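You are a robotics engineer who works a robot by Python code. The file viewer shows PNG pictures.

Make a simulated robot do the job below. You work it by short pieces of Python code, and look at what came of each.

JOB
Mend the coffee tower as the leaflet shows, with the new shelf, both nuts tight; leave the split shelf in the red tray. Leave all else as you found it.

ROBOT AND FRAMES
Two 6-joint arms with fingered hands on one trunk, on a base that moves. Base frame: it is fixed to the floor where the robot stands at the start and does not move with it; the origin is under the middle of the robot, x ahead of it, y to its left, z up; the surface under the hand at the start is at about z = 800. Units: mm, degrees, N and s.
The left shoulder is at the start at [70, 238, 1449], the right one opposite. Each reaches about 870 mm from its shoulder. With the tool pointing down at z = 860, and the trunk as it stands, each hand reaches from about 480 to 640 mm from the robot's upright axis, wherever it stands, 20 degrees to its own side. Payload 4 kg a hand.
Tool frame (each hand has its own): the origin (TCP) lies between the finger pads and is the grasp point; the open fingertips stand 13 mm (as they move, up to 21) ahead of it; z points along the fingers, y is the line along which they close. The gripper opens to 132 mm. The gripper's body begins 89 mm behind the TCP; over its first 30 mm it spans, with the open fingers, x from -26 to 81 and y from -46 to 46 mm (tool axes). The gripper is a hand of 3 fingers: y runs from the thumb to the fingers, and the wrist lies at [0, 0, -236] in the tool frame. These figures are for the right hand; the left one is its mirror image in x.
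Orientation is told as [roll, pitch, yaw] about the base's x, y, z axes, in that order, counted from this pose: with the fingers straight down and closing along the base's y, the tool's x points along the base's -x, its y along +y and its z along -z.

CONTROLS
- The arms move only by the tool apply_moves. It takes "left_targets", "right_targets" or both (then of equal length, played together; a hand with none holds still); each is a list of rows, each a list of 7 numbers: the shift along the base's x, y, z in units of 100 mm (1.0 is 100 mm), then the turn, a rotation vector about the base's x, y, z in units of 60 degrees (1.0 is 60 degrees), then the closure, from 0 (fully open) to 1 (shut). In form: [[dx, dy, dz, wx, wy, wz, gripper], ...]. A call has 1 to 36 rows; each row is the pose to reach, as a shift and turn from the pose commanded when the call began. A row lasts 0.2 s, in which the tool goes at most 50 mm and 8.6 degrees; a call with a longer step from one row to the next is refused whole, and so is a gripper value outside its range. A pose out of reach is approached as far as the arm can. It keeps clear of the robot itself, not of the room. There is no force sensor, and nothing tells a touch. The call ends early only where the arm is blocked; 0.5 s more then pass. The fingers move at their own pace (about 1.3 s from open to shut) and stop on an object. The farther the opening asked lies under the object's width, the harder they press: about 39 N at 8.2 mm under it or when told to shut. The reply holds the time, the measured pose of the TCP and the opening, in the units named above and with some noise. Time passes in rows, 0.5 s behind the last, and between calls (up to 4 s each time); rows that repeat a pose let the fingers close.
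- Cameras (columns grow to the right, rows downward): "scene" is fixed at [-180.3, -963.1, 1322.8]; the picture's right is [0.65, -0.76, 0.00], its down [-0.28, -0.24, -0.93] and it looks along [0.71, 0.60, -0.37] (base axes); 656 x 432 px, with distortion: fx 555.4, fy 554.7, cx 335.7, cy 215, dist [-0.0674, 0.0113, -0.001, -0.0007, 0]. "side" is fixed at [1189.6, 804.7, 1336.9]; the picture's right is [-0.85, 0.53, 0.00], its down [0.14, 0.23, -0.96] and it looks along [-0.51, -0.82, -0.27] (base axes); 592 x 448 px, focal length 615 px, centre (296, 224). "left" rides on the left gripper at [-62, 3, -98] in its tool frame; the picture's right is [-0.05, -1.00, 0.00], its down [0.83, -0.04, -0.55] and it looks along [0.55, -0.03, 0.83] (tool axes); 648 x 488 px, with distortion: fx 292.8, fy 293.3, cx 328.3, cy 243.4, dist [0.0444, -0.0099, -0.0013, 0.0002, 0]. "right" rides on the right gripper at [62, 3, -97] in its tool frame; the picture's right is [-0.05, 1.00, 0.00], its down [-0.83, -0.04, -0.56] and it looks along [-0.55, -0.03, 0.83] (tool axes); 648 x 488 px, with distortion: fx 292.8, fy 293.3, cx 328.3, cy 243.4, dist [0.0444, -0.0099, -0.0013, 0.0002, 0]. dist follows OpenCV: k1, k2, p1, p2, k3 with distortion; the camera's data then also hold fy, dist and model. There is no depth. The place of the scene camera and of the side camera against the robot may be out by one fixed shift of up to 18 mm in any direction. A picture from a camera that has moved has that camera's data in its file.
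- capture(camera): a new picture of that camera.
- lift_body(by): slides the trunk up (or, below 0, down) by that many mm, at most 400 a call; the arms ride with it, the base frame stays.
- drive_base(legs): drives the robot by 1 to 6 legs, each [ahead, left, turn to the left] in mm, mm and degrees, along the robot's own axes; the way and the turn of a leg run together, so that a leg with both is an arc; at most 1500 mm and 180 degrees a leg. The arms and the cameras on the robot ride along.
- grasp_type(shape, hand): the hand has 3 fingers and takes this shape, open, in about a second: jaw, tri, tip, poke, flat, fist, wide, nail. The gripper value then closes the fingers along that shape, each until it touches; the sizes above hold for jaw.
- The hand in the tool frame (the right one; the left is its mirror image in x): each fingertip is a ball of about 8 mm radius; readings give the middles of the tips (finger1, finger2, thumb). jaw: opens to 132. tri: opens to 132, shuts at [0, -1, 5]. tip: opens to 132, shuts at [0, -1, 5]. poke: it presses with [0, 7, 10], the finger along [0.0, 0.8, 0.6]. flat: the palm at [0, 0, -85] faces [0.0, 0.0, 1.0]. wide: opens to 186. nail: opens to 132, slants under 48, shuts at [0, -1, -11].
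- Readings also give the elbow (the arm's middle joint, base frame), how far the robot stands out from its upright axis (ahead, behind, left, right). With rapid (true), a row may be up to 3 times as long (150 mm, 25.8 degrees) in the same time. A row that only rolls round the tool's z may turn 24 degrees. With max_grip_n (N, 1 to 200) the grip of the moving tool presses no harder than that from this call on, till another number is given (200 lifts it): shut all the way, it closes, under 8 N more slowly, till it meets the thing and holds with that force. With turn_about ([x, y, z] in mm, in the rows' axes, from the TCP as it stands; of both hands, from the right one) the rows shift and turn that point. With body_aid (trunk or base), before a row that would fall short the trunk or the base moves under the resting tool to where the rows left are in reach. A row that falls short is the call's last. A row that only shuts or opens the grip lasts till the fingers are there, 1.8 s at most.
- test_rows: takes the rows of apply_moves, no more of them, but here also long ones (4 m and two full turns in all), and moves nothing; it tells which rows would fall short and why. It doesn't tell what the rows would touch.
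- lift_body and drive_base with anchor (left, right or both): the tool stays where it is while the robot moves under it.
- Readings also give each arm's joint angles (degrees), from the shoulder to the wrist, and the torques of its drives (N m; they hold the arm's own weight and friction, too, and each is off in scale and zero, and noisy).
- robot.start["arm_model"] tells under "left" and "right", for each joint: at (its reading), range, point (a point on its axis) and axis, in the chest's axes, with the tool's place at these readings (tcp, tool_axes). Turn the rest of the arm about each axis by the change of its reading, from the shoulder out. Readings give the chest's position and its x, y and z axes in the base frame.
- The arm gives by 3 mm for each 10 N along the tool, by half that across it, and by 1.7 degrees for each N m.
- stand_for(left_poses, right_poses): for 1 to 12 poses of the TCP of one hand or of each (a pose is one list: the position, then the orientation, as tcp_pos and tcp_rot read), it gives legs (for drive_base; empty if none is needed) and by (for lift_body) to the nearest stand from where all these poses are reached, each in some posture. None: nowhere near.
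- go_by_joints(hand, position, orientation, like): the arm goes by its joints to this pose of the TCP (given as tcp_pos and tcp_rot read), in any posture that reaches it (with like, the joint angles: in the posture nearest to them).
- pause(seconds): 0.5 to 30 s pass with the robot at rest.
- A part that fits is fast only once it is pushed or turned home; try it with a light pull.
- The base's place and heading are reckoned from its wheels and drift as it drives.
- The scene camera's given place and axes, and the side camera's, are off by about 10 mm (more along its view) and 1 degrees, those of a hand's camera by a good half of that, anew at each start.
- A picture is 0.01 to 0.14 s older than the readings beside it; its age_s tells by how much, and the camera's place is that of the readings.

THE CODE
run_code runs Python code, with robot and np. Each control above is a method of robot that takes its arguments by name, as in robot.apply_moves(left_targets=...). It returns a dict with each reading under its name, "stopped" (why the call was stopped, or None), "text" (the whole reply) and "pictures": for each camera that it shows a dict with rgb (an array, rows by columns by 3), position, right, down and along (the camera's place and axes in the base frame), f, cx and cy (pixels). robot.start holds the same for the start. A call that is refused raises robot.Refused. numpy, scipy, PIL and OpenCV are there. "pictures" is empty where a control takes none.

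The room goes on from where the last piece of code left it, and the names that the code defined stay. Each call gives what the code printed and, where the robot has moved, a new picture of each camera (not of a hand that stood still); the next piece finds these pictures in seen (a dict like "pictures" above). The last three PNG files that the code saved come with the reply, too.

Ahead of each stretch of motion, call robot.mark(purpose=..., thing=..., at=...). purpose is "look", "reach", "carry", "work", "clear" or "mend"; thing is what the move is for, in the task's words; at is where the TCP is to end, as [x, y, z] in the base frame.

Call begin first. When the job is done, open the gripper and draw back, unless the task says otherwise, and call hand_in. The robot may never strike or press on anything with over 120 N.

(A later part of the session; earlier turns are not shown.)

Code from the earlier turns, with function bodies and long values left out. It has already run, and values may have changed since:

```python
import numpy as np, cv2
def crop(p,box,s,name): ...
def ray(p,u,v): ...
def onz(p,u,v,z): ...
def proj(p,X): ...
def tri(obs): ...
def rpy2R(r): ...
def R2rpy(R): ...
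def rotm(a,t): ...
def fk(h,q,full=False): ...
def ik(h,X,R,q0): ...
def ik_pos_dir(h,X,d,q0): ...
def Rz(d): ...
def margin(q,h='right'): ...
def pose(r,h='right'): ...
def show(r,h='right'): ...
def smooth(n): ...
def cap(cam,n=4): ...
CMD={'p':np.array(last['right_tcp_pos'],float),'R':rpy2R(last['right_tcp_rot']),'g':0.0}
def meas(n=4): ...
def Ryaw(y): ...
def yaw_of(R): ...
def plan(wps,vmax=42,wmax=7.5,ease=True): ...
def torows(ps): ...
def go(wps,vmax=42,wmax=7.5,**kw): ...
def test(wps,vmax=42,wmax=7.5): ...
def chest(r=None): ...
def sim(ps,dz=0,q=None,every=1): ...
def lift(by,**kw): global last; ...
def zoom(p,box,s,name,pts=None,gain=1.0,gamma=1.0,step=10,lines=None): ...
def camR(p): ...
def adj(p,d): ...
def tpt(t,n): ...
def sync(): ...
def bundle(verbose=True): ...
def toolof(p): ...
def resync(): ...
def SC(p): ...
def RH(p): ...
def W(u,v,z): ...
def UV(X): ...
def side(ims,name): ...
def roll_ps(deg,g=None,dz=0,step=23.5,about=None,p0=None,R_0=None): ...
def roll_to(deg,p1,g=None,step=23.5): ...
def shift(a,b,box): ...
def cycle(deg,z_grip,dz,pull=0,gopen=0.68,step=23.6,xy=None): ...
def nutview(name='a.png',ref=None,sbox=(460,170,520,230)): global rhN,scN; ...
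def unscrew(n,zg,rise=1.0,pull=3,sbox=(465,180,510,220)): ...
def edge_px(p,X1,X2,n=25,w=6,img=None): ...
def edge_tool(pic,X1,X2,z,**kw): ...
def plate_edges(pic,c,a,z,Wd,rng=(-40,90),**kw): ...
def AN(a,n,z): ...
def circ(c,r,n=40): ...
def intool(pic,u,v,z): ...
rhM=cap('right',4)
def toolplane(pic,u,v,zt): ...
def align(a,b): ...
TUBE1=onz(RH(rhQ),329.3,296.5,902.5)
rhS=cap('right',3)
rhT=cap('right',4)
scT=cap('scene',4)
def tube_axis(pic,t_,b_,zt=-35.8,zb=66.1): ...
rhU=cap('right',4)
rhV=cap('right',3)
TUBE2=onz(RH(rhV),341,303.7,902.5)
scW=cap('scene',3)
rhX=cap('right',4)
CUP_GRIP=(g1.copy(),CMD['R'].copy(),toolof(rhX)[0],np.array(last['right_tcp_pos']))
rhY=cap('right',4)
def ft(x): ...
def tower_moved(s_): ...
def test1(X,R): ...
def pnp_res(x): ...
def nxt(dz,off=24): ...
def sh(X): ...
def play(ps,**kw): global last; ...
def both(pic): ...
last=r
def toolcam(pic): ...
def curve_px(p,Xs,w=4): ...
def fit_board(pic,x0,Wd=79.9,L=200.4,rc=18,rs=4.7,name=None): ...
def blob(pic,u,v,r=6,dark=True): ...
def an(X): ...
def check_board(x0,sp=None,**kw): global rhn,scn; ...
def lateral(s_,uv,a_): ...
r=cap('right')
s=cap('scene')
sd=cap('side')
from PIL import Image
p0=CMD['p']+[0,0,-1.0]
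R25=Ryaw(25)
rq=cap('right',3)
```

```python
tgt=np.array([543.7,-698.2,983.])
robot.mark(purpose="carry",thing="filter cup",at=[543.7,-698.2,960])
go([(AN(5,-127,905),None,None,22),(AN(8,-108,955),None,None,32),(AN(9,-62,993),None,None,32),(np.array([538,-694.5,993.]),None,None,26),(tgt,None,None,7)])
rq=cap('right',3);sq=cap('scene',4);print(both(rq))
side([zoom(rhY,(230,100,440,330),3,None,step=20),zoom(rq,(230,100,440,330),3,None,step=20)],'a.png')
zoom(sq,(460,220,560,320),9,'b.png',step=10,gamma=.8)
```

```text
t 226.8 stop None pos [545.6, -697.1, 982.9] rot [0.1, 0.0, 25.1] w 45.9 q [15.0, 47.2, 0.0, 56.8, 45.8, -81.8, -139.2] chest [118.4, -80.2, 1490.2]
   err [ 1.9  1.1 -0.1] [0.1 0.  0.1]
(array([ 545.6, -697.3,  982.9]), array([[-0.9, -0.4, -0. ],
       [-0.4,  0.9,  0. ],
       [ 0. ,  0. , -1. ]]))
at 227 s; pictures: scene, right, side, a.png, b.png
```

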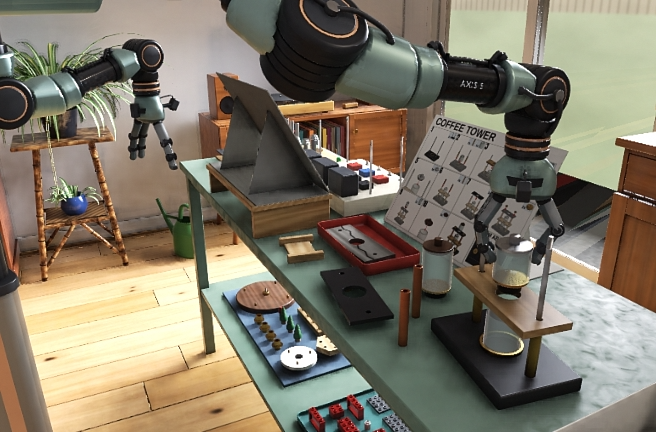

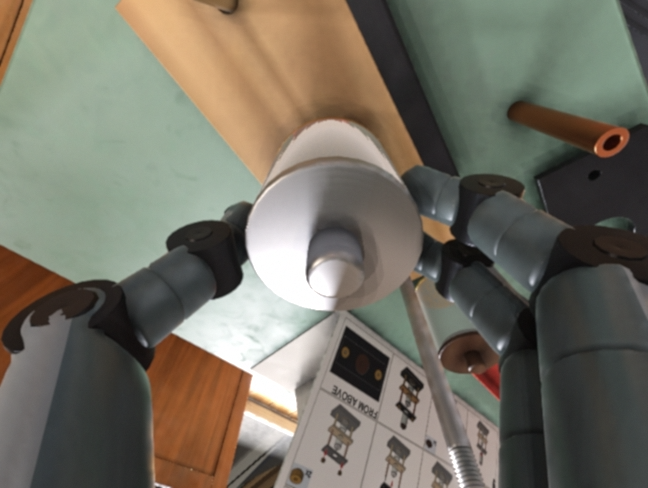

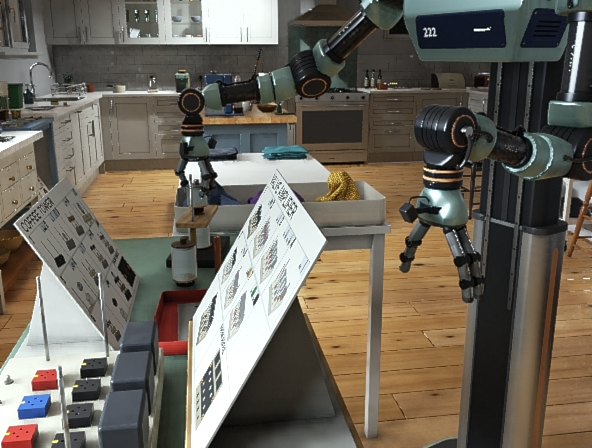

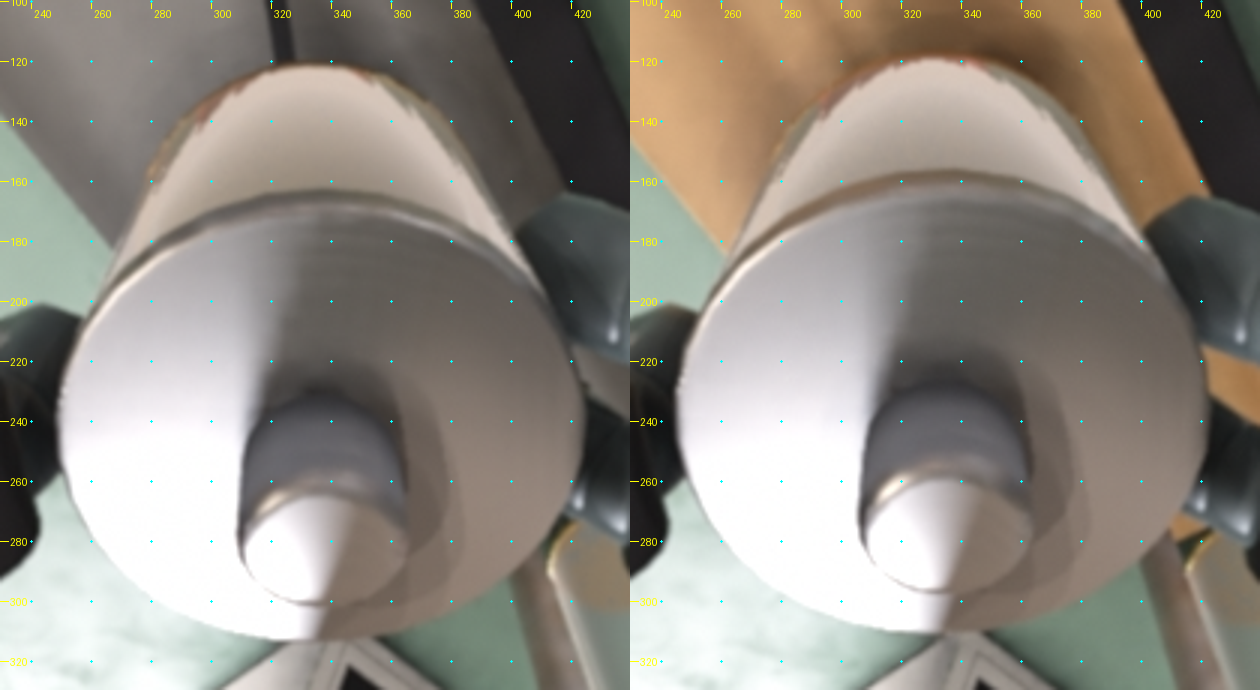

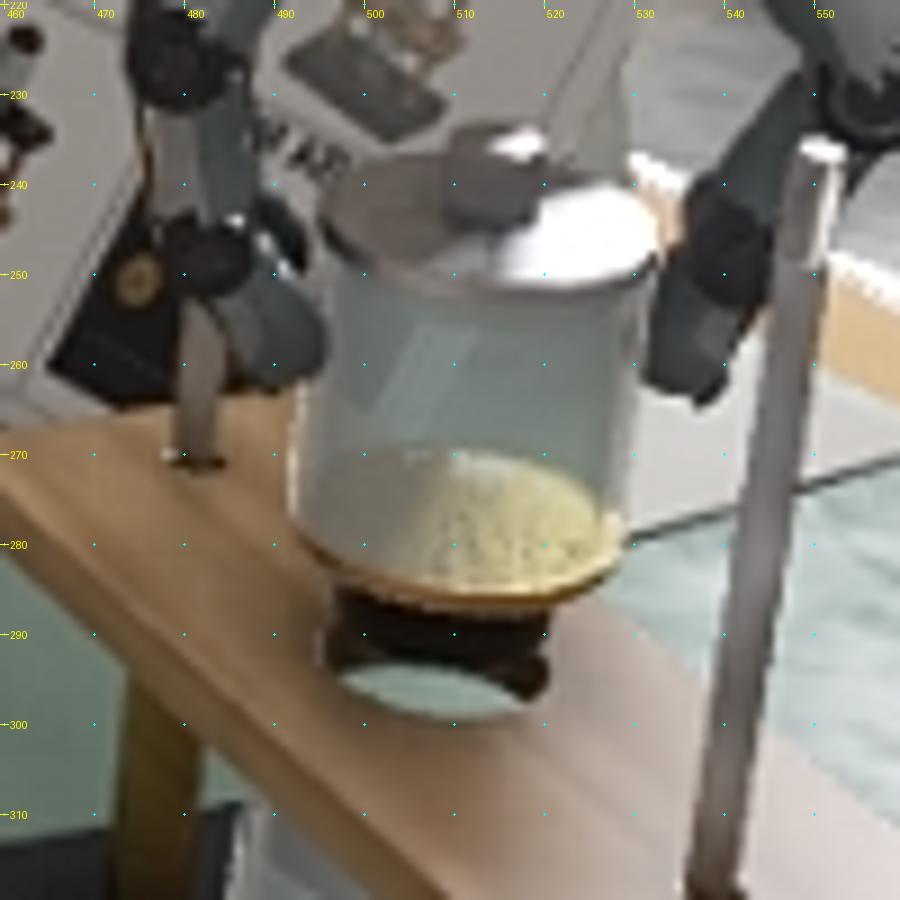

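```python
t1=CMD['p']+[-1.4,-0.7,0]
go([([t1[0],t1[1],977],None,None,4),([t1[0],t1[1],959.8],None,None,5)])
rq2=cap('right',3);sq2=cap('scene',4);print(both(rq2))
side([zoom(rq,(230,100,440,330),3,None,step=20),zoom(rq2,(230,100,440,330),3,None,step=20)],'a.png')
side([zoom(scW,(460,220,560,320),7,None,step=10,gamma=.8),zoom(sq2,(460,220,560,320),7,None,step=10,gamma=.8)],'b.png');tower_moved(sq2)
```

```text
t 228.3 stop None pos [543.3, -698.3, 961.0] rot [0.1, 0.0, 25.1] w 45.9 q [16.5, 45.0, 0.0, 51.9, 43.7, -78.7, -141.6] chest [118.2, -79.7, 1490.3]
   err [1.  0.6 1.2] [0.1 0.  0.1]
(array([ 543.7, -697.8,  961.1]), array([[-0.9, -0.4, -0. ],
       [-0.4,  0.9,  0. ],
       [ 0. ,  0. , -1. ]]))
base corners shift px [[-0.10999999940395355, -0.07000000029802322], [-0.10999999940395355, -0.009999999776482582]]
at 228 s; pictures: scene, right, side, a.png, b.png
```

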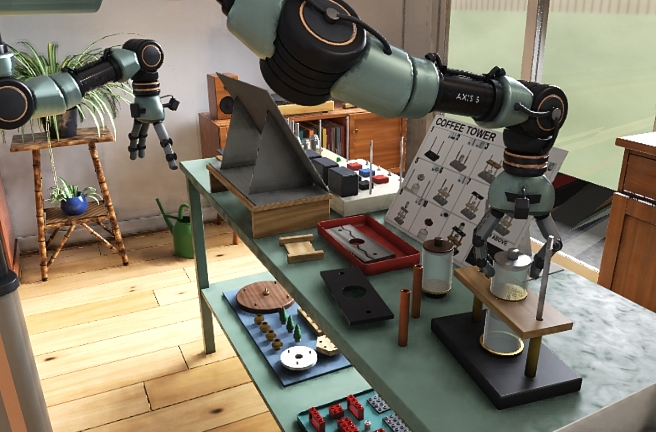

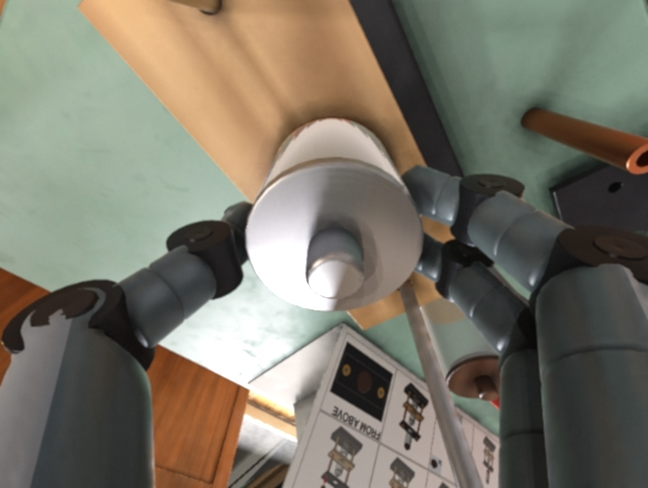

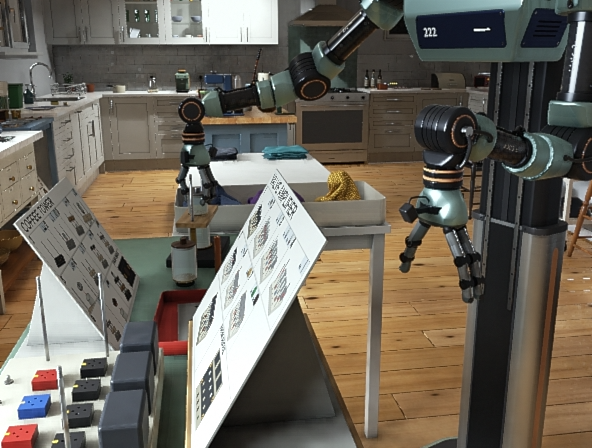

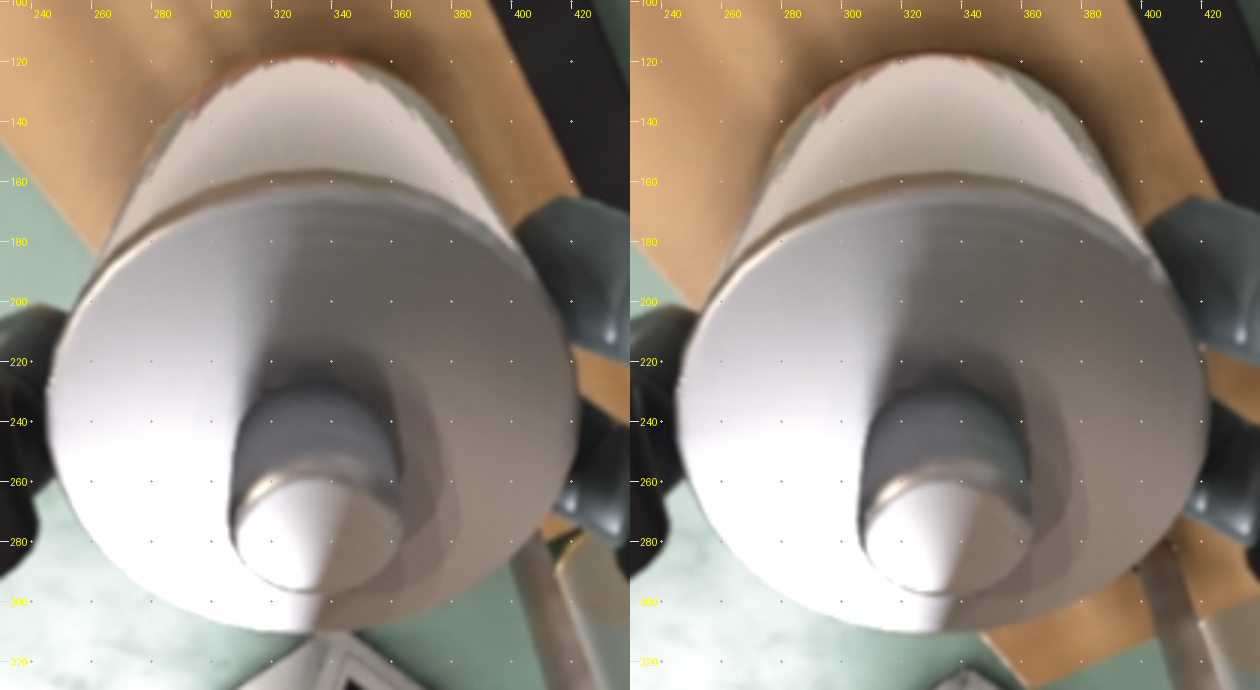

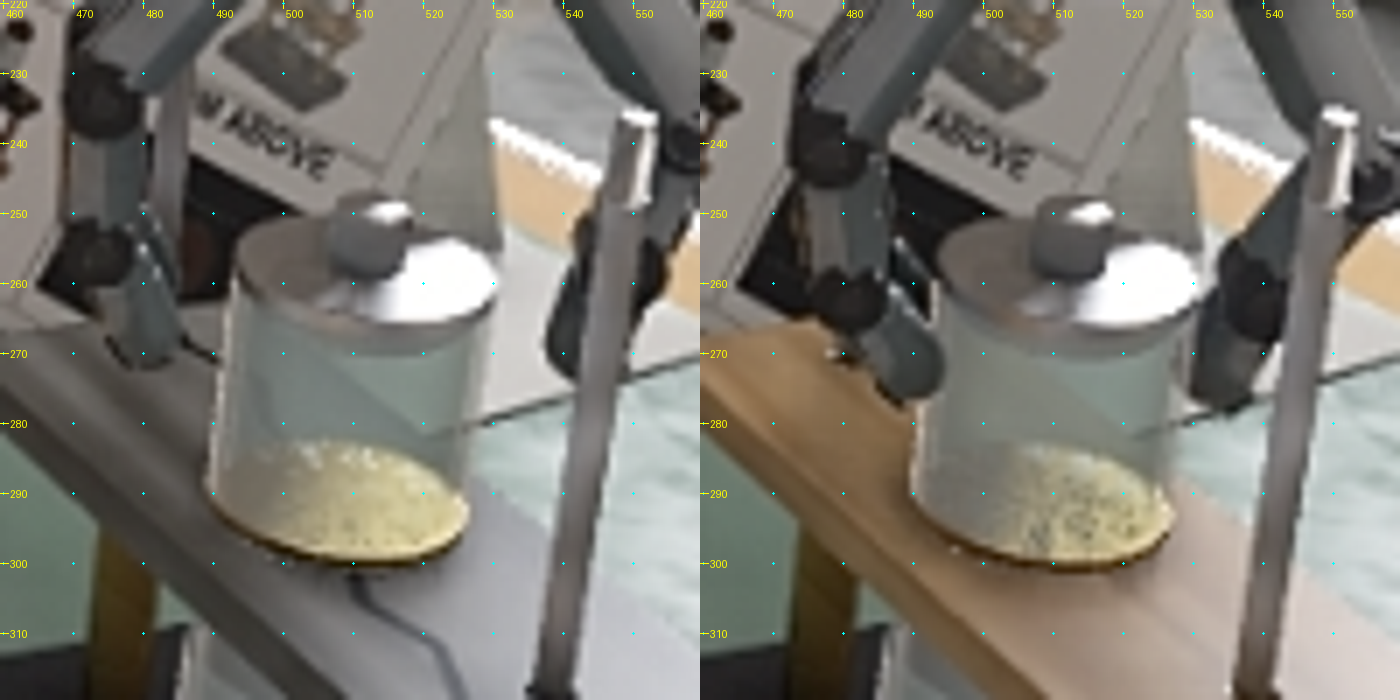

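```python
side([zoom(rq,(490,90,648,180),5,None,step=10),zoom(r,(420,400,510,470),6,None,step=10)],'a.png')
zoom(sq2,(385,225,465,355),7,'b.png',step=10,gamma=.8)
print(TUBE1,TUBE2)
```

```text
[ 567.7 -524.4  902.5] [ 478.1 -555.7  902.5]
at 228 s; pictures: a.png, b.png
```

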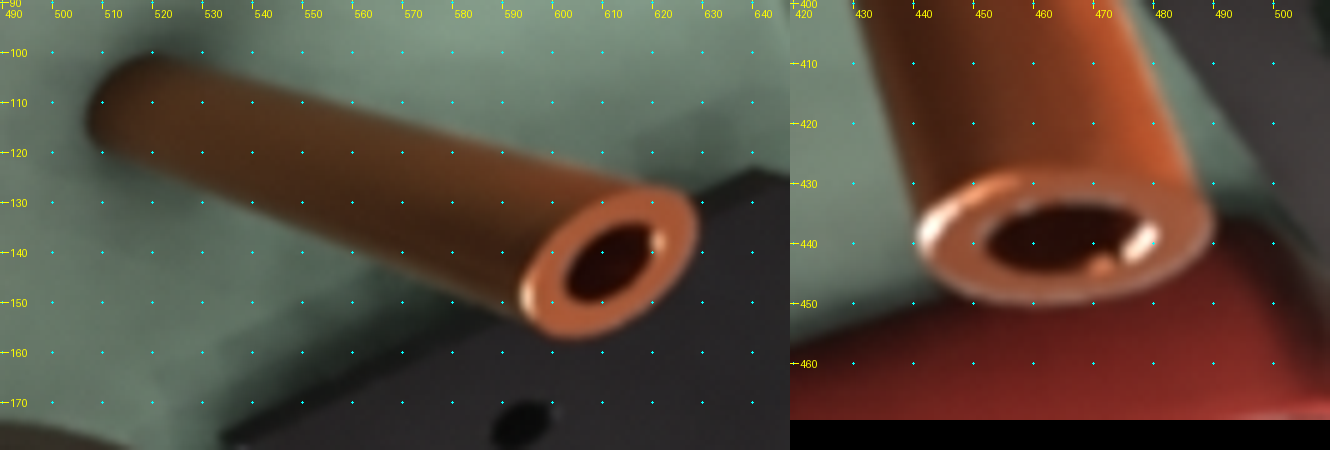

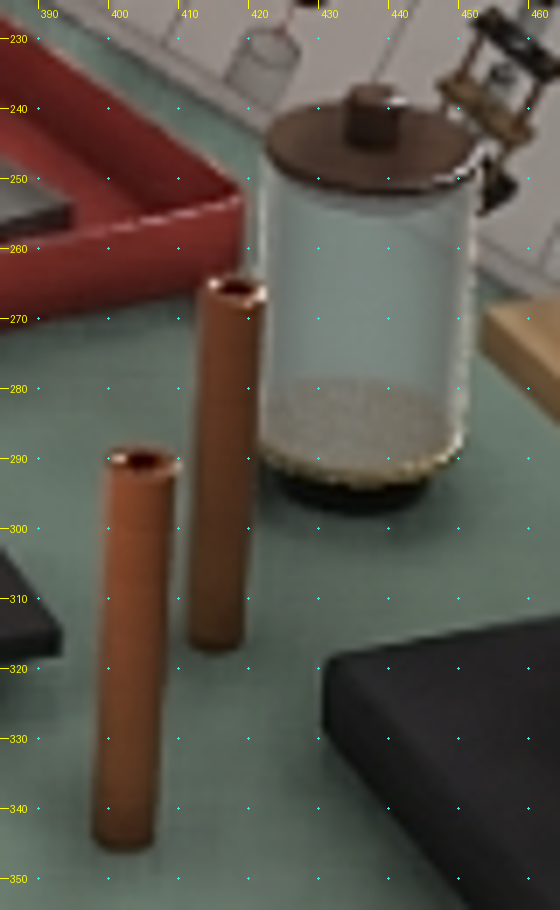

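```python
print(onz(RH(rq),611.3,142,902.6),onz(RH(r),465.2,439,902.6),onz(SC(sq2),404.7,290.3,902.6),onz(SC(sq2),418.2,265.7,902.6))
print(tri([(RH(rq),611.3,142),(RH(r),465.2,439),(SC(sq2),404.7,290.3)]))
print('base',onz(RH(rq),518,111.5,800.6))
for n_ in ('rhM','rhO','rhP','rhQ','rhR','rhS','rhT','rhU','rhV'):
    pT,RT=toolof(globals()[n_]);print(n_,pT,round(yaw_of(RT),1))
side([Image.fromarray(globals()[n_]['rgb']).resize((486,366)) for n_ in ('rhR','rhS','rhT')],'a.png')
side([Image.fromarray(globals()[n_]['rgb']).resize((486,366)) for n_ in ('rhU','rhV','rhL')],'b.png')
```

```text
[ 480.8 -556.7  902.6] [ 475.4 -559.2  902.6] [ 476.3 -557.   902.6] [ 565.5 -527.6  902.6]
(array([ 480.5, -554.3,  899.9]), [0.11773720982394892, 0.15406354013296786, 0.17012682161364281])
base [ 480.7 -552.7  800.6]
rhM [ 585.2 -631.7  981.3] 55.9
rhO [ 586.3 -632.  1118.8] 55.9
rhP [ 567.  -521.7  865.2] 55.8
rhQ [ 567.7 -522.5  866.1] 55.8
rhR [ 497.7 -763.7  984.5] 29.9
rhS [ 498.4 -762.5  983.6] 29.8
rhT [ 498.6 -762.  1120.6] 29.9
rhU [ 478.6 -557.6  866.1] 29.8
rhV [ 479.  -557.5  865.8] 29.8
at 228 s; pictures: a.png, b.png
```

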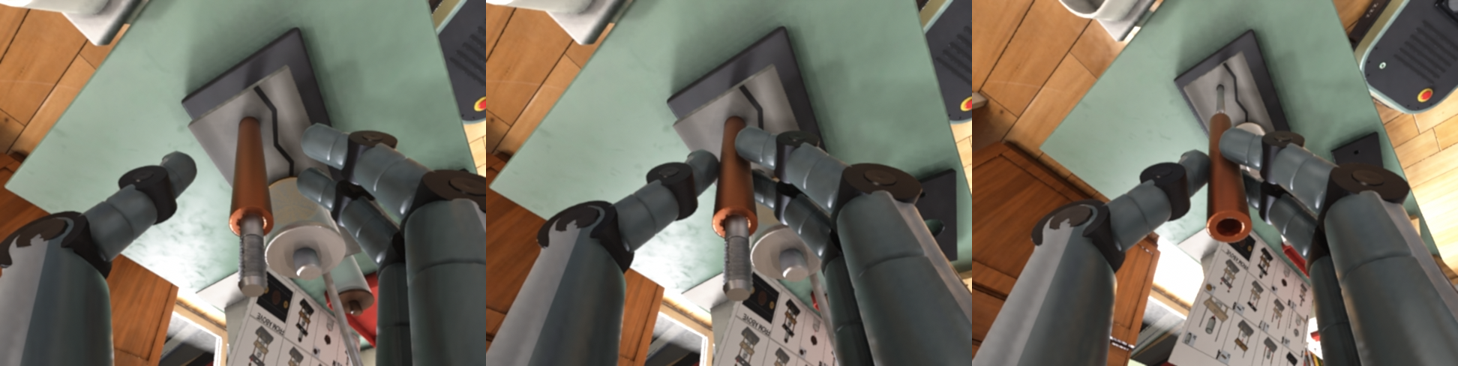

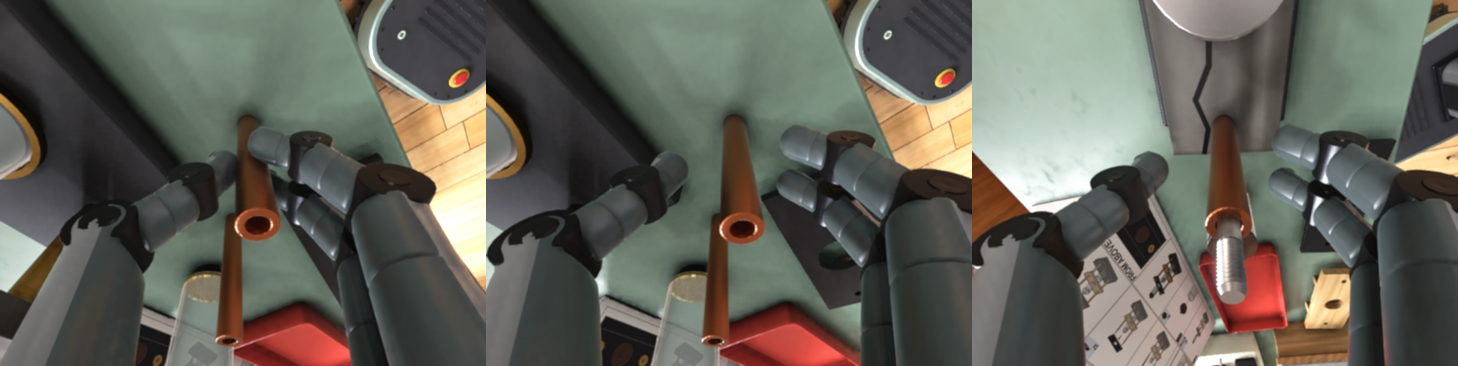

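```python
R30=Ryaw(30)
T2=np.array([479.0,-555.3,866.]);tcp2=T2-2.2*R30[:,1]
robot.mark(purpose="clear",thing="filter cup",at=[543,-698,1015])
p0=CMD['p'].copy();R=CMD['R']
play([(p0,R,0.62),(p0,R,0.44)]+[(p0+[0,0,z],R,0.42) for z in (8,28,52)])
robot.mark(purpose="reach",thing="copper tube",at=tcp2.round(1).tolist())
go([(AN(12,-20,1020),None,0.45,30),(AN(48,-80,1010),R30,0.56,40),(np.r_[tcp2[:2]+[3,-6],945],None,0.62,38),(np.r_[tcp2[:2],905],None,None,26),(np.r_[tcp2[:2],874],None,None,16),(tcp2,None,None,6)])
rt=cap('right',3);st=cap('scene',3);print(both(rt))
side([zoom(rhV,(270,130,400,330),4,None,step=20),zoom(rt,(270,130,400,330),4,None,step=20)],'a.png')
```

```text
t 230.8 stop None pos [543.8, -699.0, 1010.4] rot [0.1, 0.1, 25.1] w 76.5 q [12.7, 50.5, 0.0, 62.5, 49.0, -84.7, -136.2] chest [118.4, -79.9, 1490.2]
   err [ 1.5 -0.1 -1.4] [0.  0.1 0.1]
t 234.1 stop None pos [480.1, -557.9, 867.3] rot [0.2, 0.2, 30.1] w 50.0 q [-4.8, 33.8, 0.0, 74.7, 35.5, -72.7, -129.0] chest [117.3, -80.2, 1489.8]
   err [ 0.  -0.7  1.3] [0.1 0.3 0.1]
(array([ 480.4, -557.7,  866.6]), array([[-0.9, -0.5, -0. ],
       [-0.5,  0.9,  0. ],
       [ 0. ,  0. , -1. ]]))
at 234 s; pictures: scene, right, side, a.png
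```

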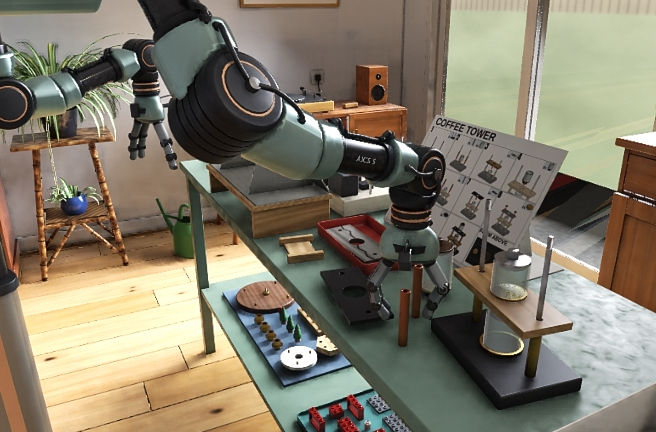

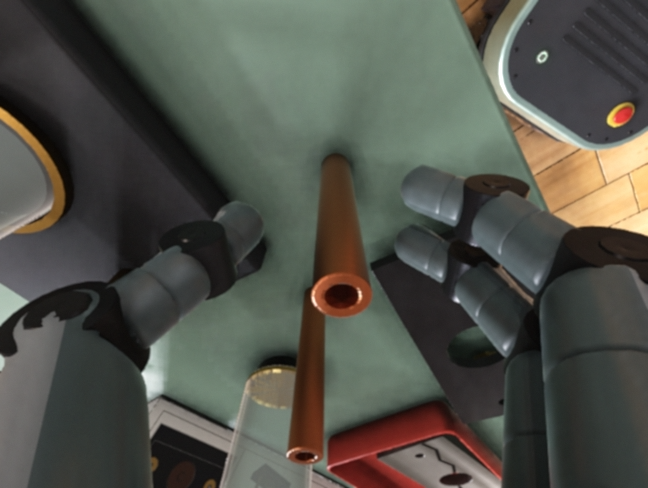

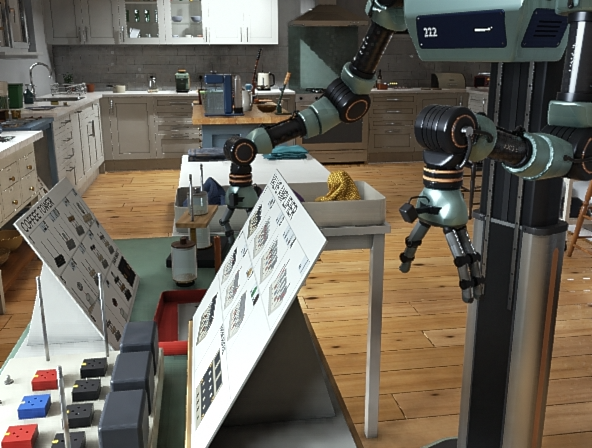

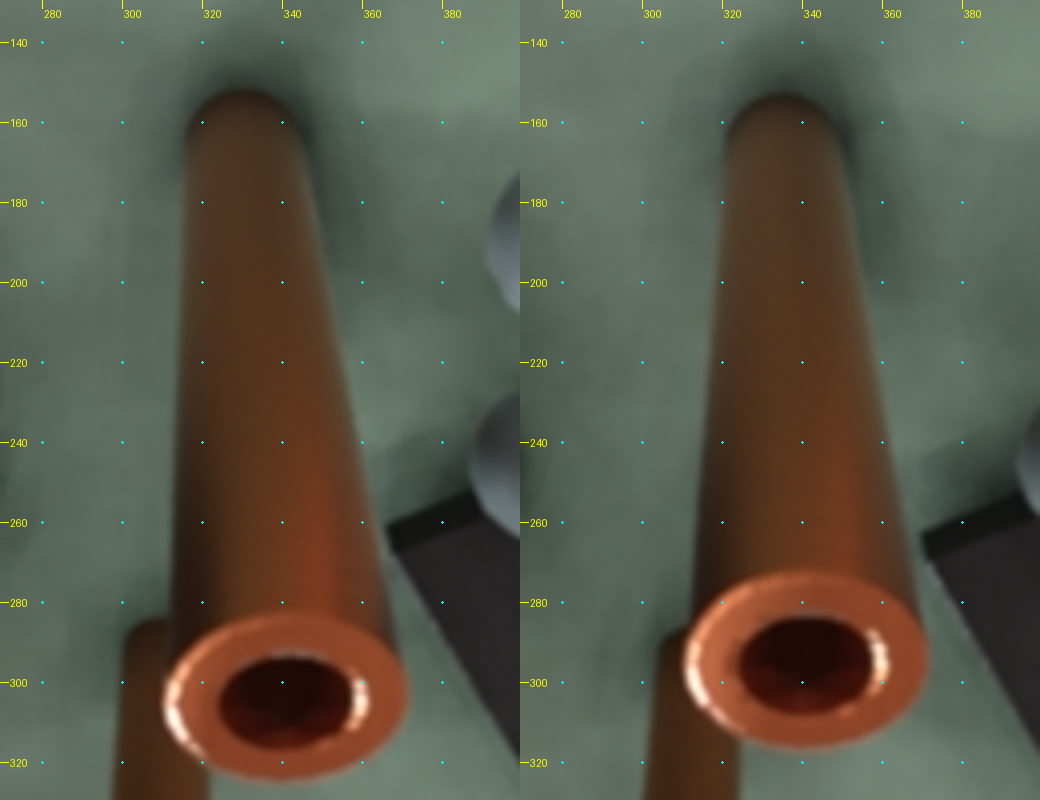

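```python
print(intool(rt,341.3,295,902.6),intool(rt,335.2,166.0,800.6))
print('ref S',tube_axis(rhS,(331.3,297),(331.3,167.7)))
print('ref M',tube_axis(rhM,(324.7,297.5),(327.3,166)))
print(onz(RH(rt),341.3,295,902.6),onz(RH(rt),335.2,166.0,800.6))
side([zoom(rhS,(270,130,400,330),4,None,step=20),zoom(rhT,(270,130,400,330),4,None,step=20),zoom(rhU,(270,130,400,330),4,None,step=20)],'a.png')
```

```text
[  1.9   3.1 -36.7] [-1.   3.  65.3]
ref S (array([  0.5,   0.6, -35.8]), array([-2.1,  0.8, 66.1]))
ref M (array([  0.4,  -1.1, -35.8]), array([-1.1, -1.3, 66.1]))
[ 477.7 -555.8  902.6] [ 479.6 -554.5  800.6]
at 234 s; pictures: a.png
```

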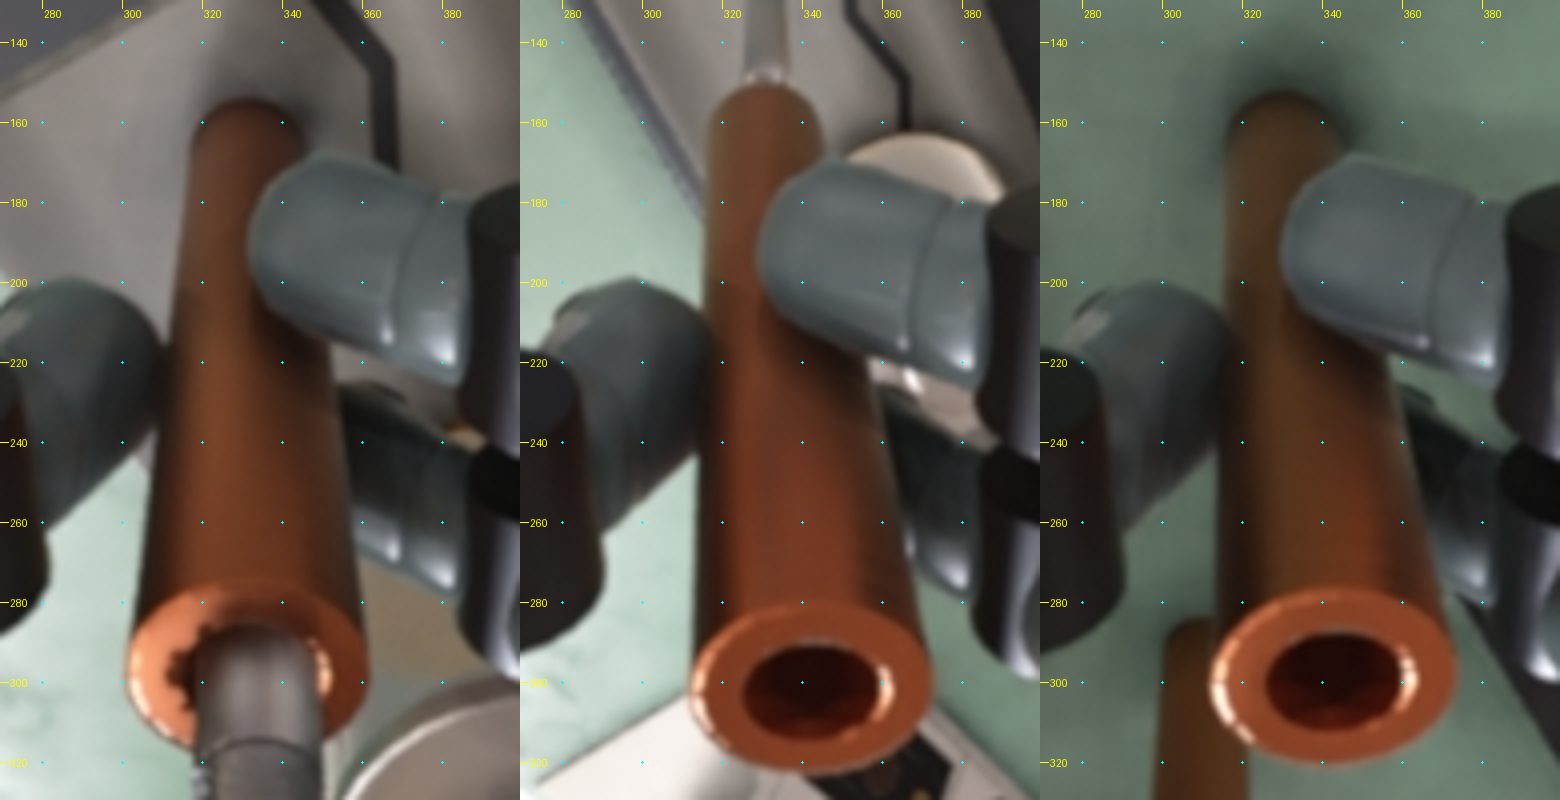

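```python
R=CMD['R'];p0=CMD['p']+R[:,0]*0.8+R[:,1]*0.7+[0,0,-0.5]
play([(p0,R,0.72),(p0,R,1.0),(p0,R,1.0)],max_grip_n=12)
rt2=cap('right',3);print(both(rt2))
side([zoom(rt,(270,130,400,330),4,None,step=20),zoom(rt2,(270,130,400,330),4,None,step=20)],'a.png')
NEAR=AN(-78.2,0,0);print(NEAR)
wp=[(p0+[0,0,12],None,None,10),(p0+[8,-4,90],None,None,36),(np.array([512,-610,1055.]),None,None,42),(np.array([515,-700,1118.]),None,None,40),(np.array([502,-752,1122.]),None,None,26),(np.array([499,-762,1116.]),None,None,7)]
sim(plan(wp),every=2);test(wp)
```

```text
t 236.7 stop None pos [479.8, -555.9, 865.8] rot [0.2, 0.1, 30.1] w 5.6 q [-4.8, 33.7, 0.0, 74.7, 35.4, -72.7, -128.9] chest [117.3, -80.2, 1489.8]
   err [0.7 1.1 0.3] [0.1 0.2 0.1]
(array([ 479.9, -556.6,  866.1]), array([[-0.9, -0.5, -0. ],
       [-0.5,  0.9,  0. ],
       [ 0. ,  0. , -1. ]]))
[ 498.9 -761.8    0. ]
0 [ 479.1 -557.   870.4] 30 [  -4.9   33.9   75.    35.6  -72.8 -128.8] 0.0
2 [ 483.6 -559.3  921.4] 30 [  -7.6   39.9   84.9   40.5  -78.5 -123.5] 0.0
4 [ 496.2 -578.9  991.8] 30 [  -8.    50.5   91.9   50.3  -83.2 -118.7] 0.0
6 [ 512.2 -617.3 1060.1] 30 [  -5.5   61.7   91.6   61.6  -85.3 -118.7] 0.0
8 [ 514.4 -680.9 1104.7] 30 [  -3.6   70.5   83.4   71.   -84.3 -126.4] 0.0
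10 [ 506.4 -734.2 1120.6] 30 [  -0.3   72.5   73.6   73.3  -84.8 -135.8] 0.0
12 [ 499.8 -759.2 1117.7] 30 [   2.5   71.2   67.8   71.7  -85.4 -141.2] 0.0
13 [ 499. -762. 1116.] 30 [   2.9   70.9   66.9   71.2  -85.4 -141.9] 0.0
every row is in reach
right fingertips at the last pose, as now bent (base frame): [[485.0, -761.0, 1111.0], [505.0, -747.0, 1111.0], [505.0, -771.0, 1112.0]]
at 237 s; pictures: scene, right, side, a.png
```

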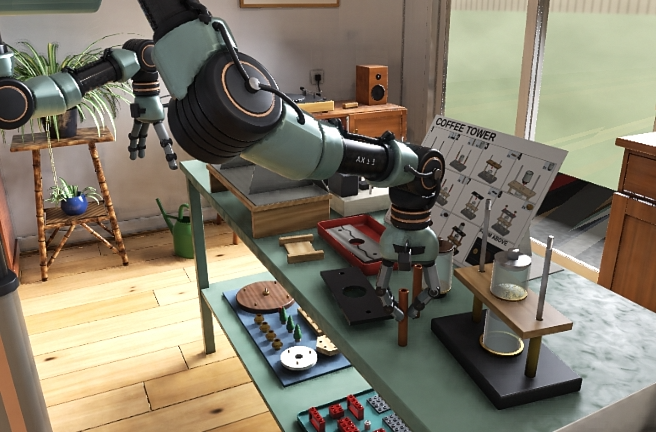

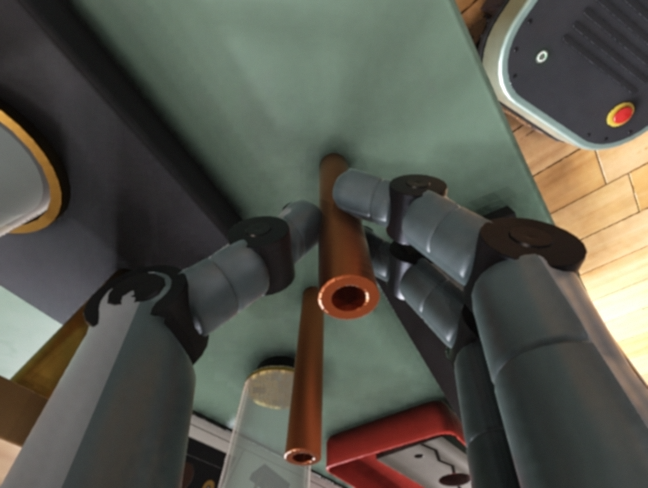

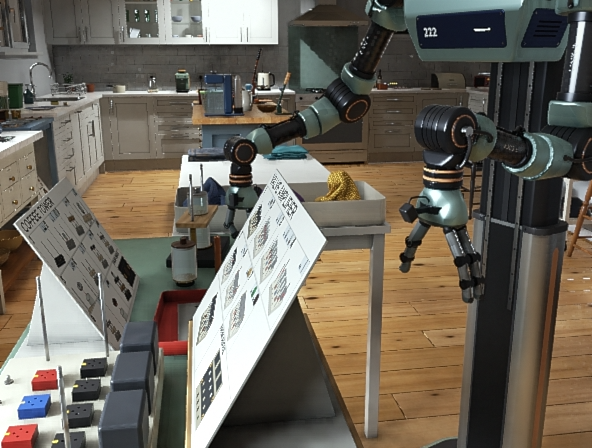

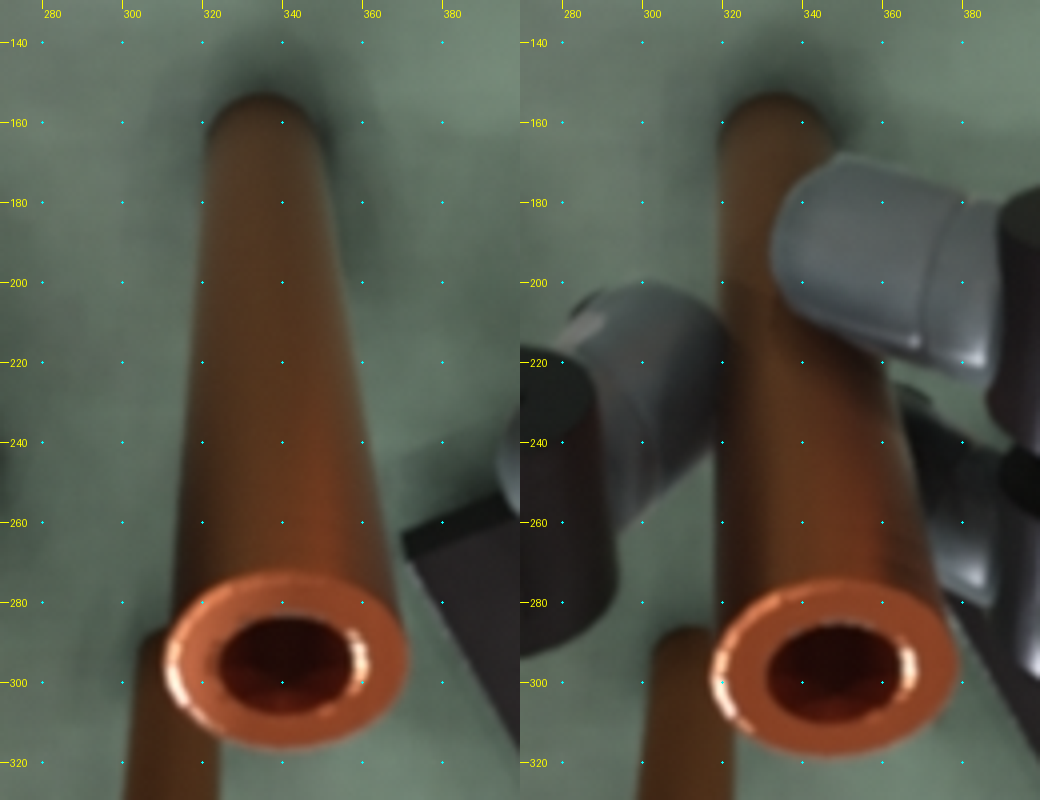

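```python
robot.mark(purpose="carry",thing="copper tube",at=[499,-762,982])
go(wp)
rt3=cap('right',4);st3=cap('scene',6);print(both(rt3))
side([zoom(rt2,(290,120,400,330),4,None,step=20),zoom(rt3,(290,120,400,330),4,None,step=20),zoom(rhT,(290,120,400,330),4,None,step=20)],'a.png')
side([zoom(st3,(530,150,585,260),8,None,step=10,gamma=.8),zoom(scT,(530,150,585,260),8,None,step=10,gamma=.8)],'b.png')
```

```text
t 240.6 stop None pos [498.9, -762.4, 1114.1] rot [0.2, 0.2, 30.1] w 5.8 q [1.3, 72.0, 0.0, 68.0, 72.7, -84.7, -141.1] chest [118.3, -80.4, 1490.0]
   err [-0.1 -0.4 -1.9] [0.1 0.3 0.1]
(array([ 499.5, -762. , 1113.8]), array([[-0.9, -0.5, -0. ],
       [-0.5,  0.9,  0. ],
       [ 0. ,  0. , -1. ]]))
at 241 s; pictures: scene, right, side, a.png, b.png
```

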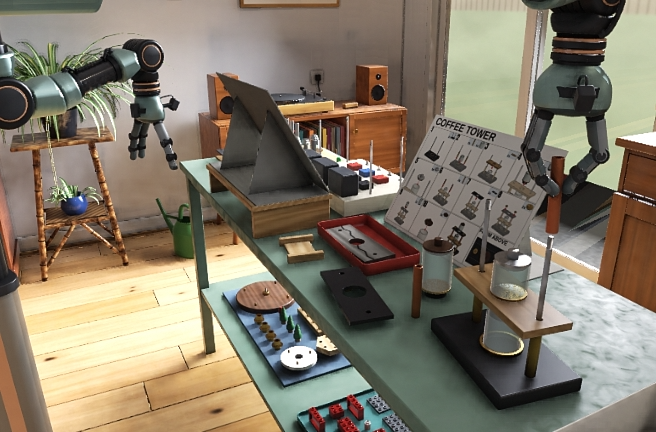

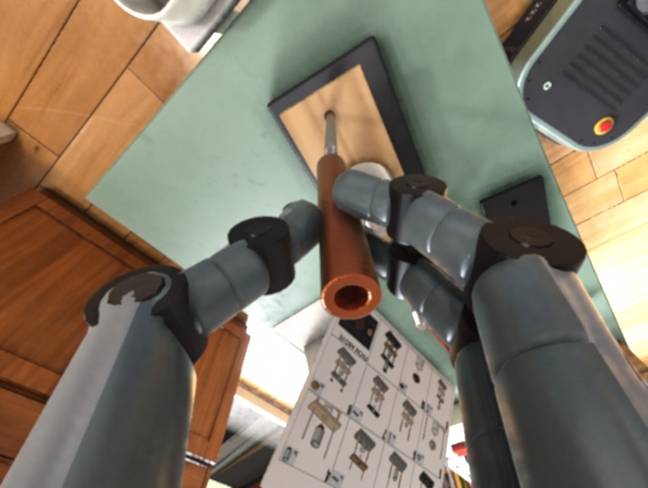

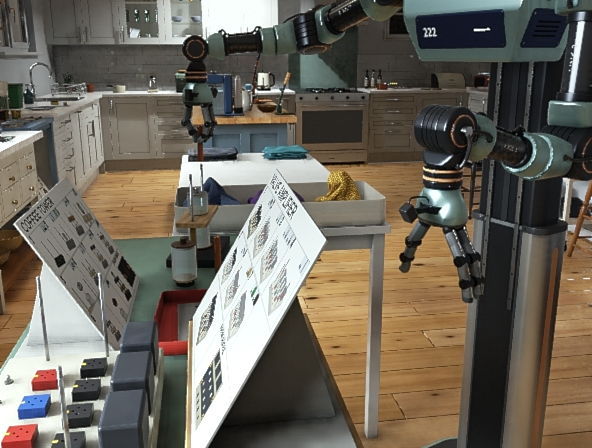

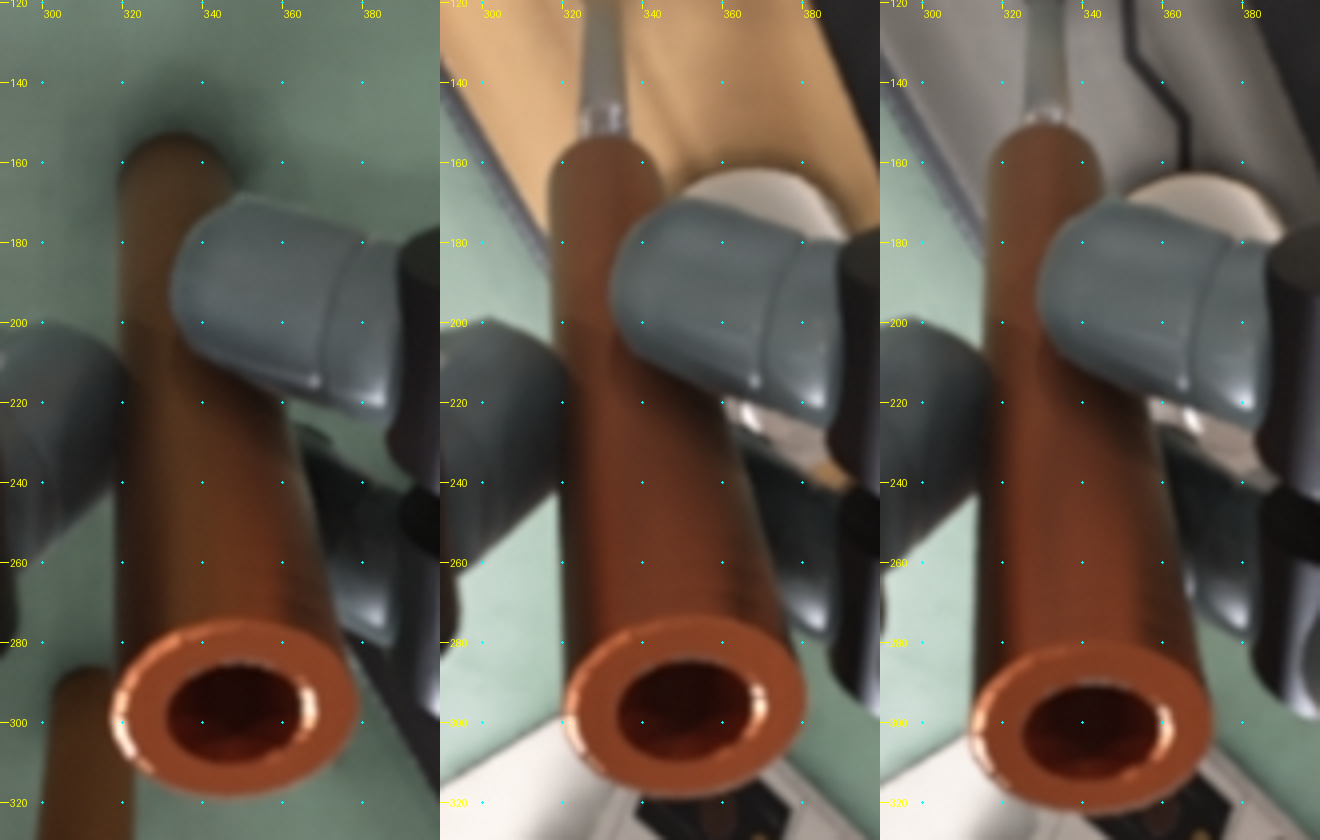

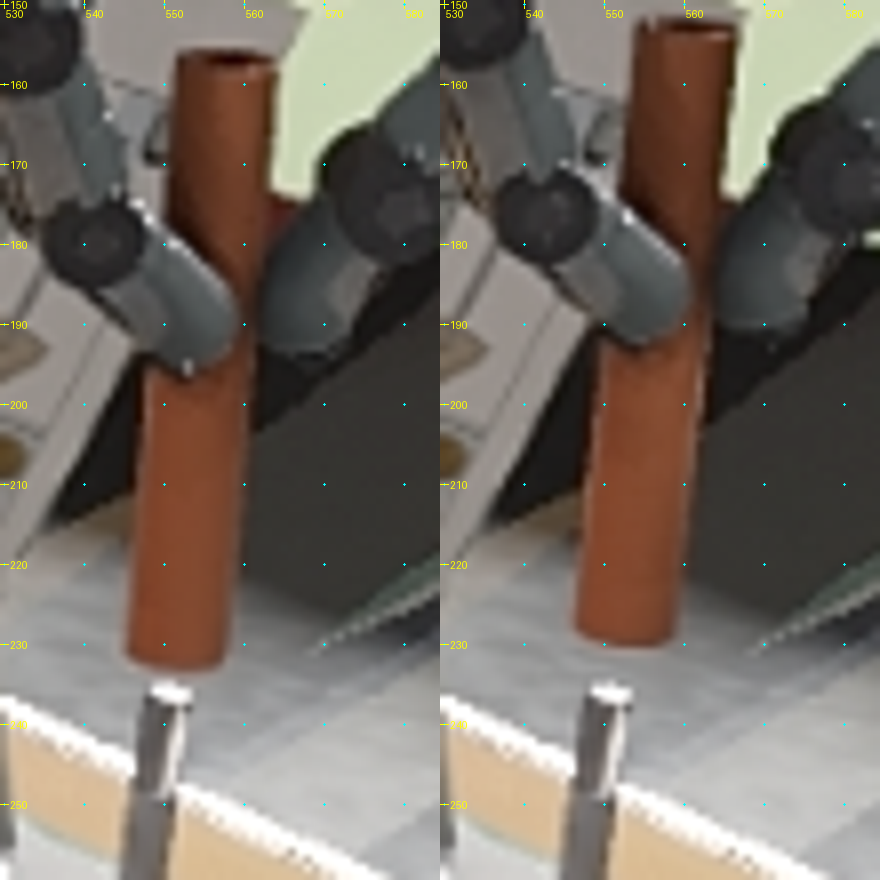

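```python
def tube_est(pic,t_,b_,zt=-36.7,zb=65.3):
    t,b=tube_axis(pic,t_,b_,zt,zb);return t+[-1.45,0,0],b+[1.45,0,0]
t,b=tube_est(rt3,(351,296.3),(331,166.3));print(t,b)
pT,RT=both(rt3);print('bottom world',pT+RT@b,'top',pT+RT@t)
side([zoom(rt3,(305,100,355,175),10,None,step=10),zoom(rhT,(305,100,355,175),10,None,step=10)],'a.png')
for pic in (rt3,rhT): print(proj(RH(pic),[[498.8,-761.6,z] for z in (917.3,1023,1041.5)]))
sd3=cap('side',10)
zoom(sd3,(185,125,220,195),12,'b.png',step=5,gamma=.7)
print(lateral(st3,(550.2,236),-78.2),lateral(st3,(551.5,231.5),-78.2),lateral(st3,(557.7,157),-78.2))
```

```text
[ -0.1   5.5 -36.7] [ 0.4  0.7 65.3]
bottom world [ 498.5 -761.6 1048.5] top [ 497.  -757.2 1150.5]
[[330.2 115.5]
 [330.5 149.4]
 [330.6 159.1]]
[[330.2 115.8]
 [330.1 148.6]
 [330.1 157.8]]
(0.67, 1041.8) (-0.12, 1048.3) (5.05, 1147.9)
at 241 s; pictures: a.png, b.png
```

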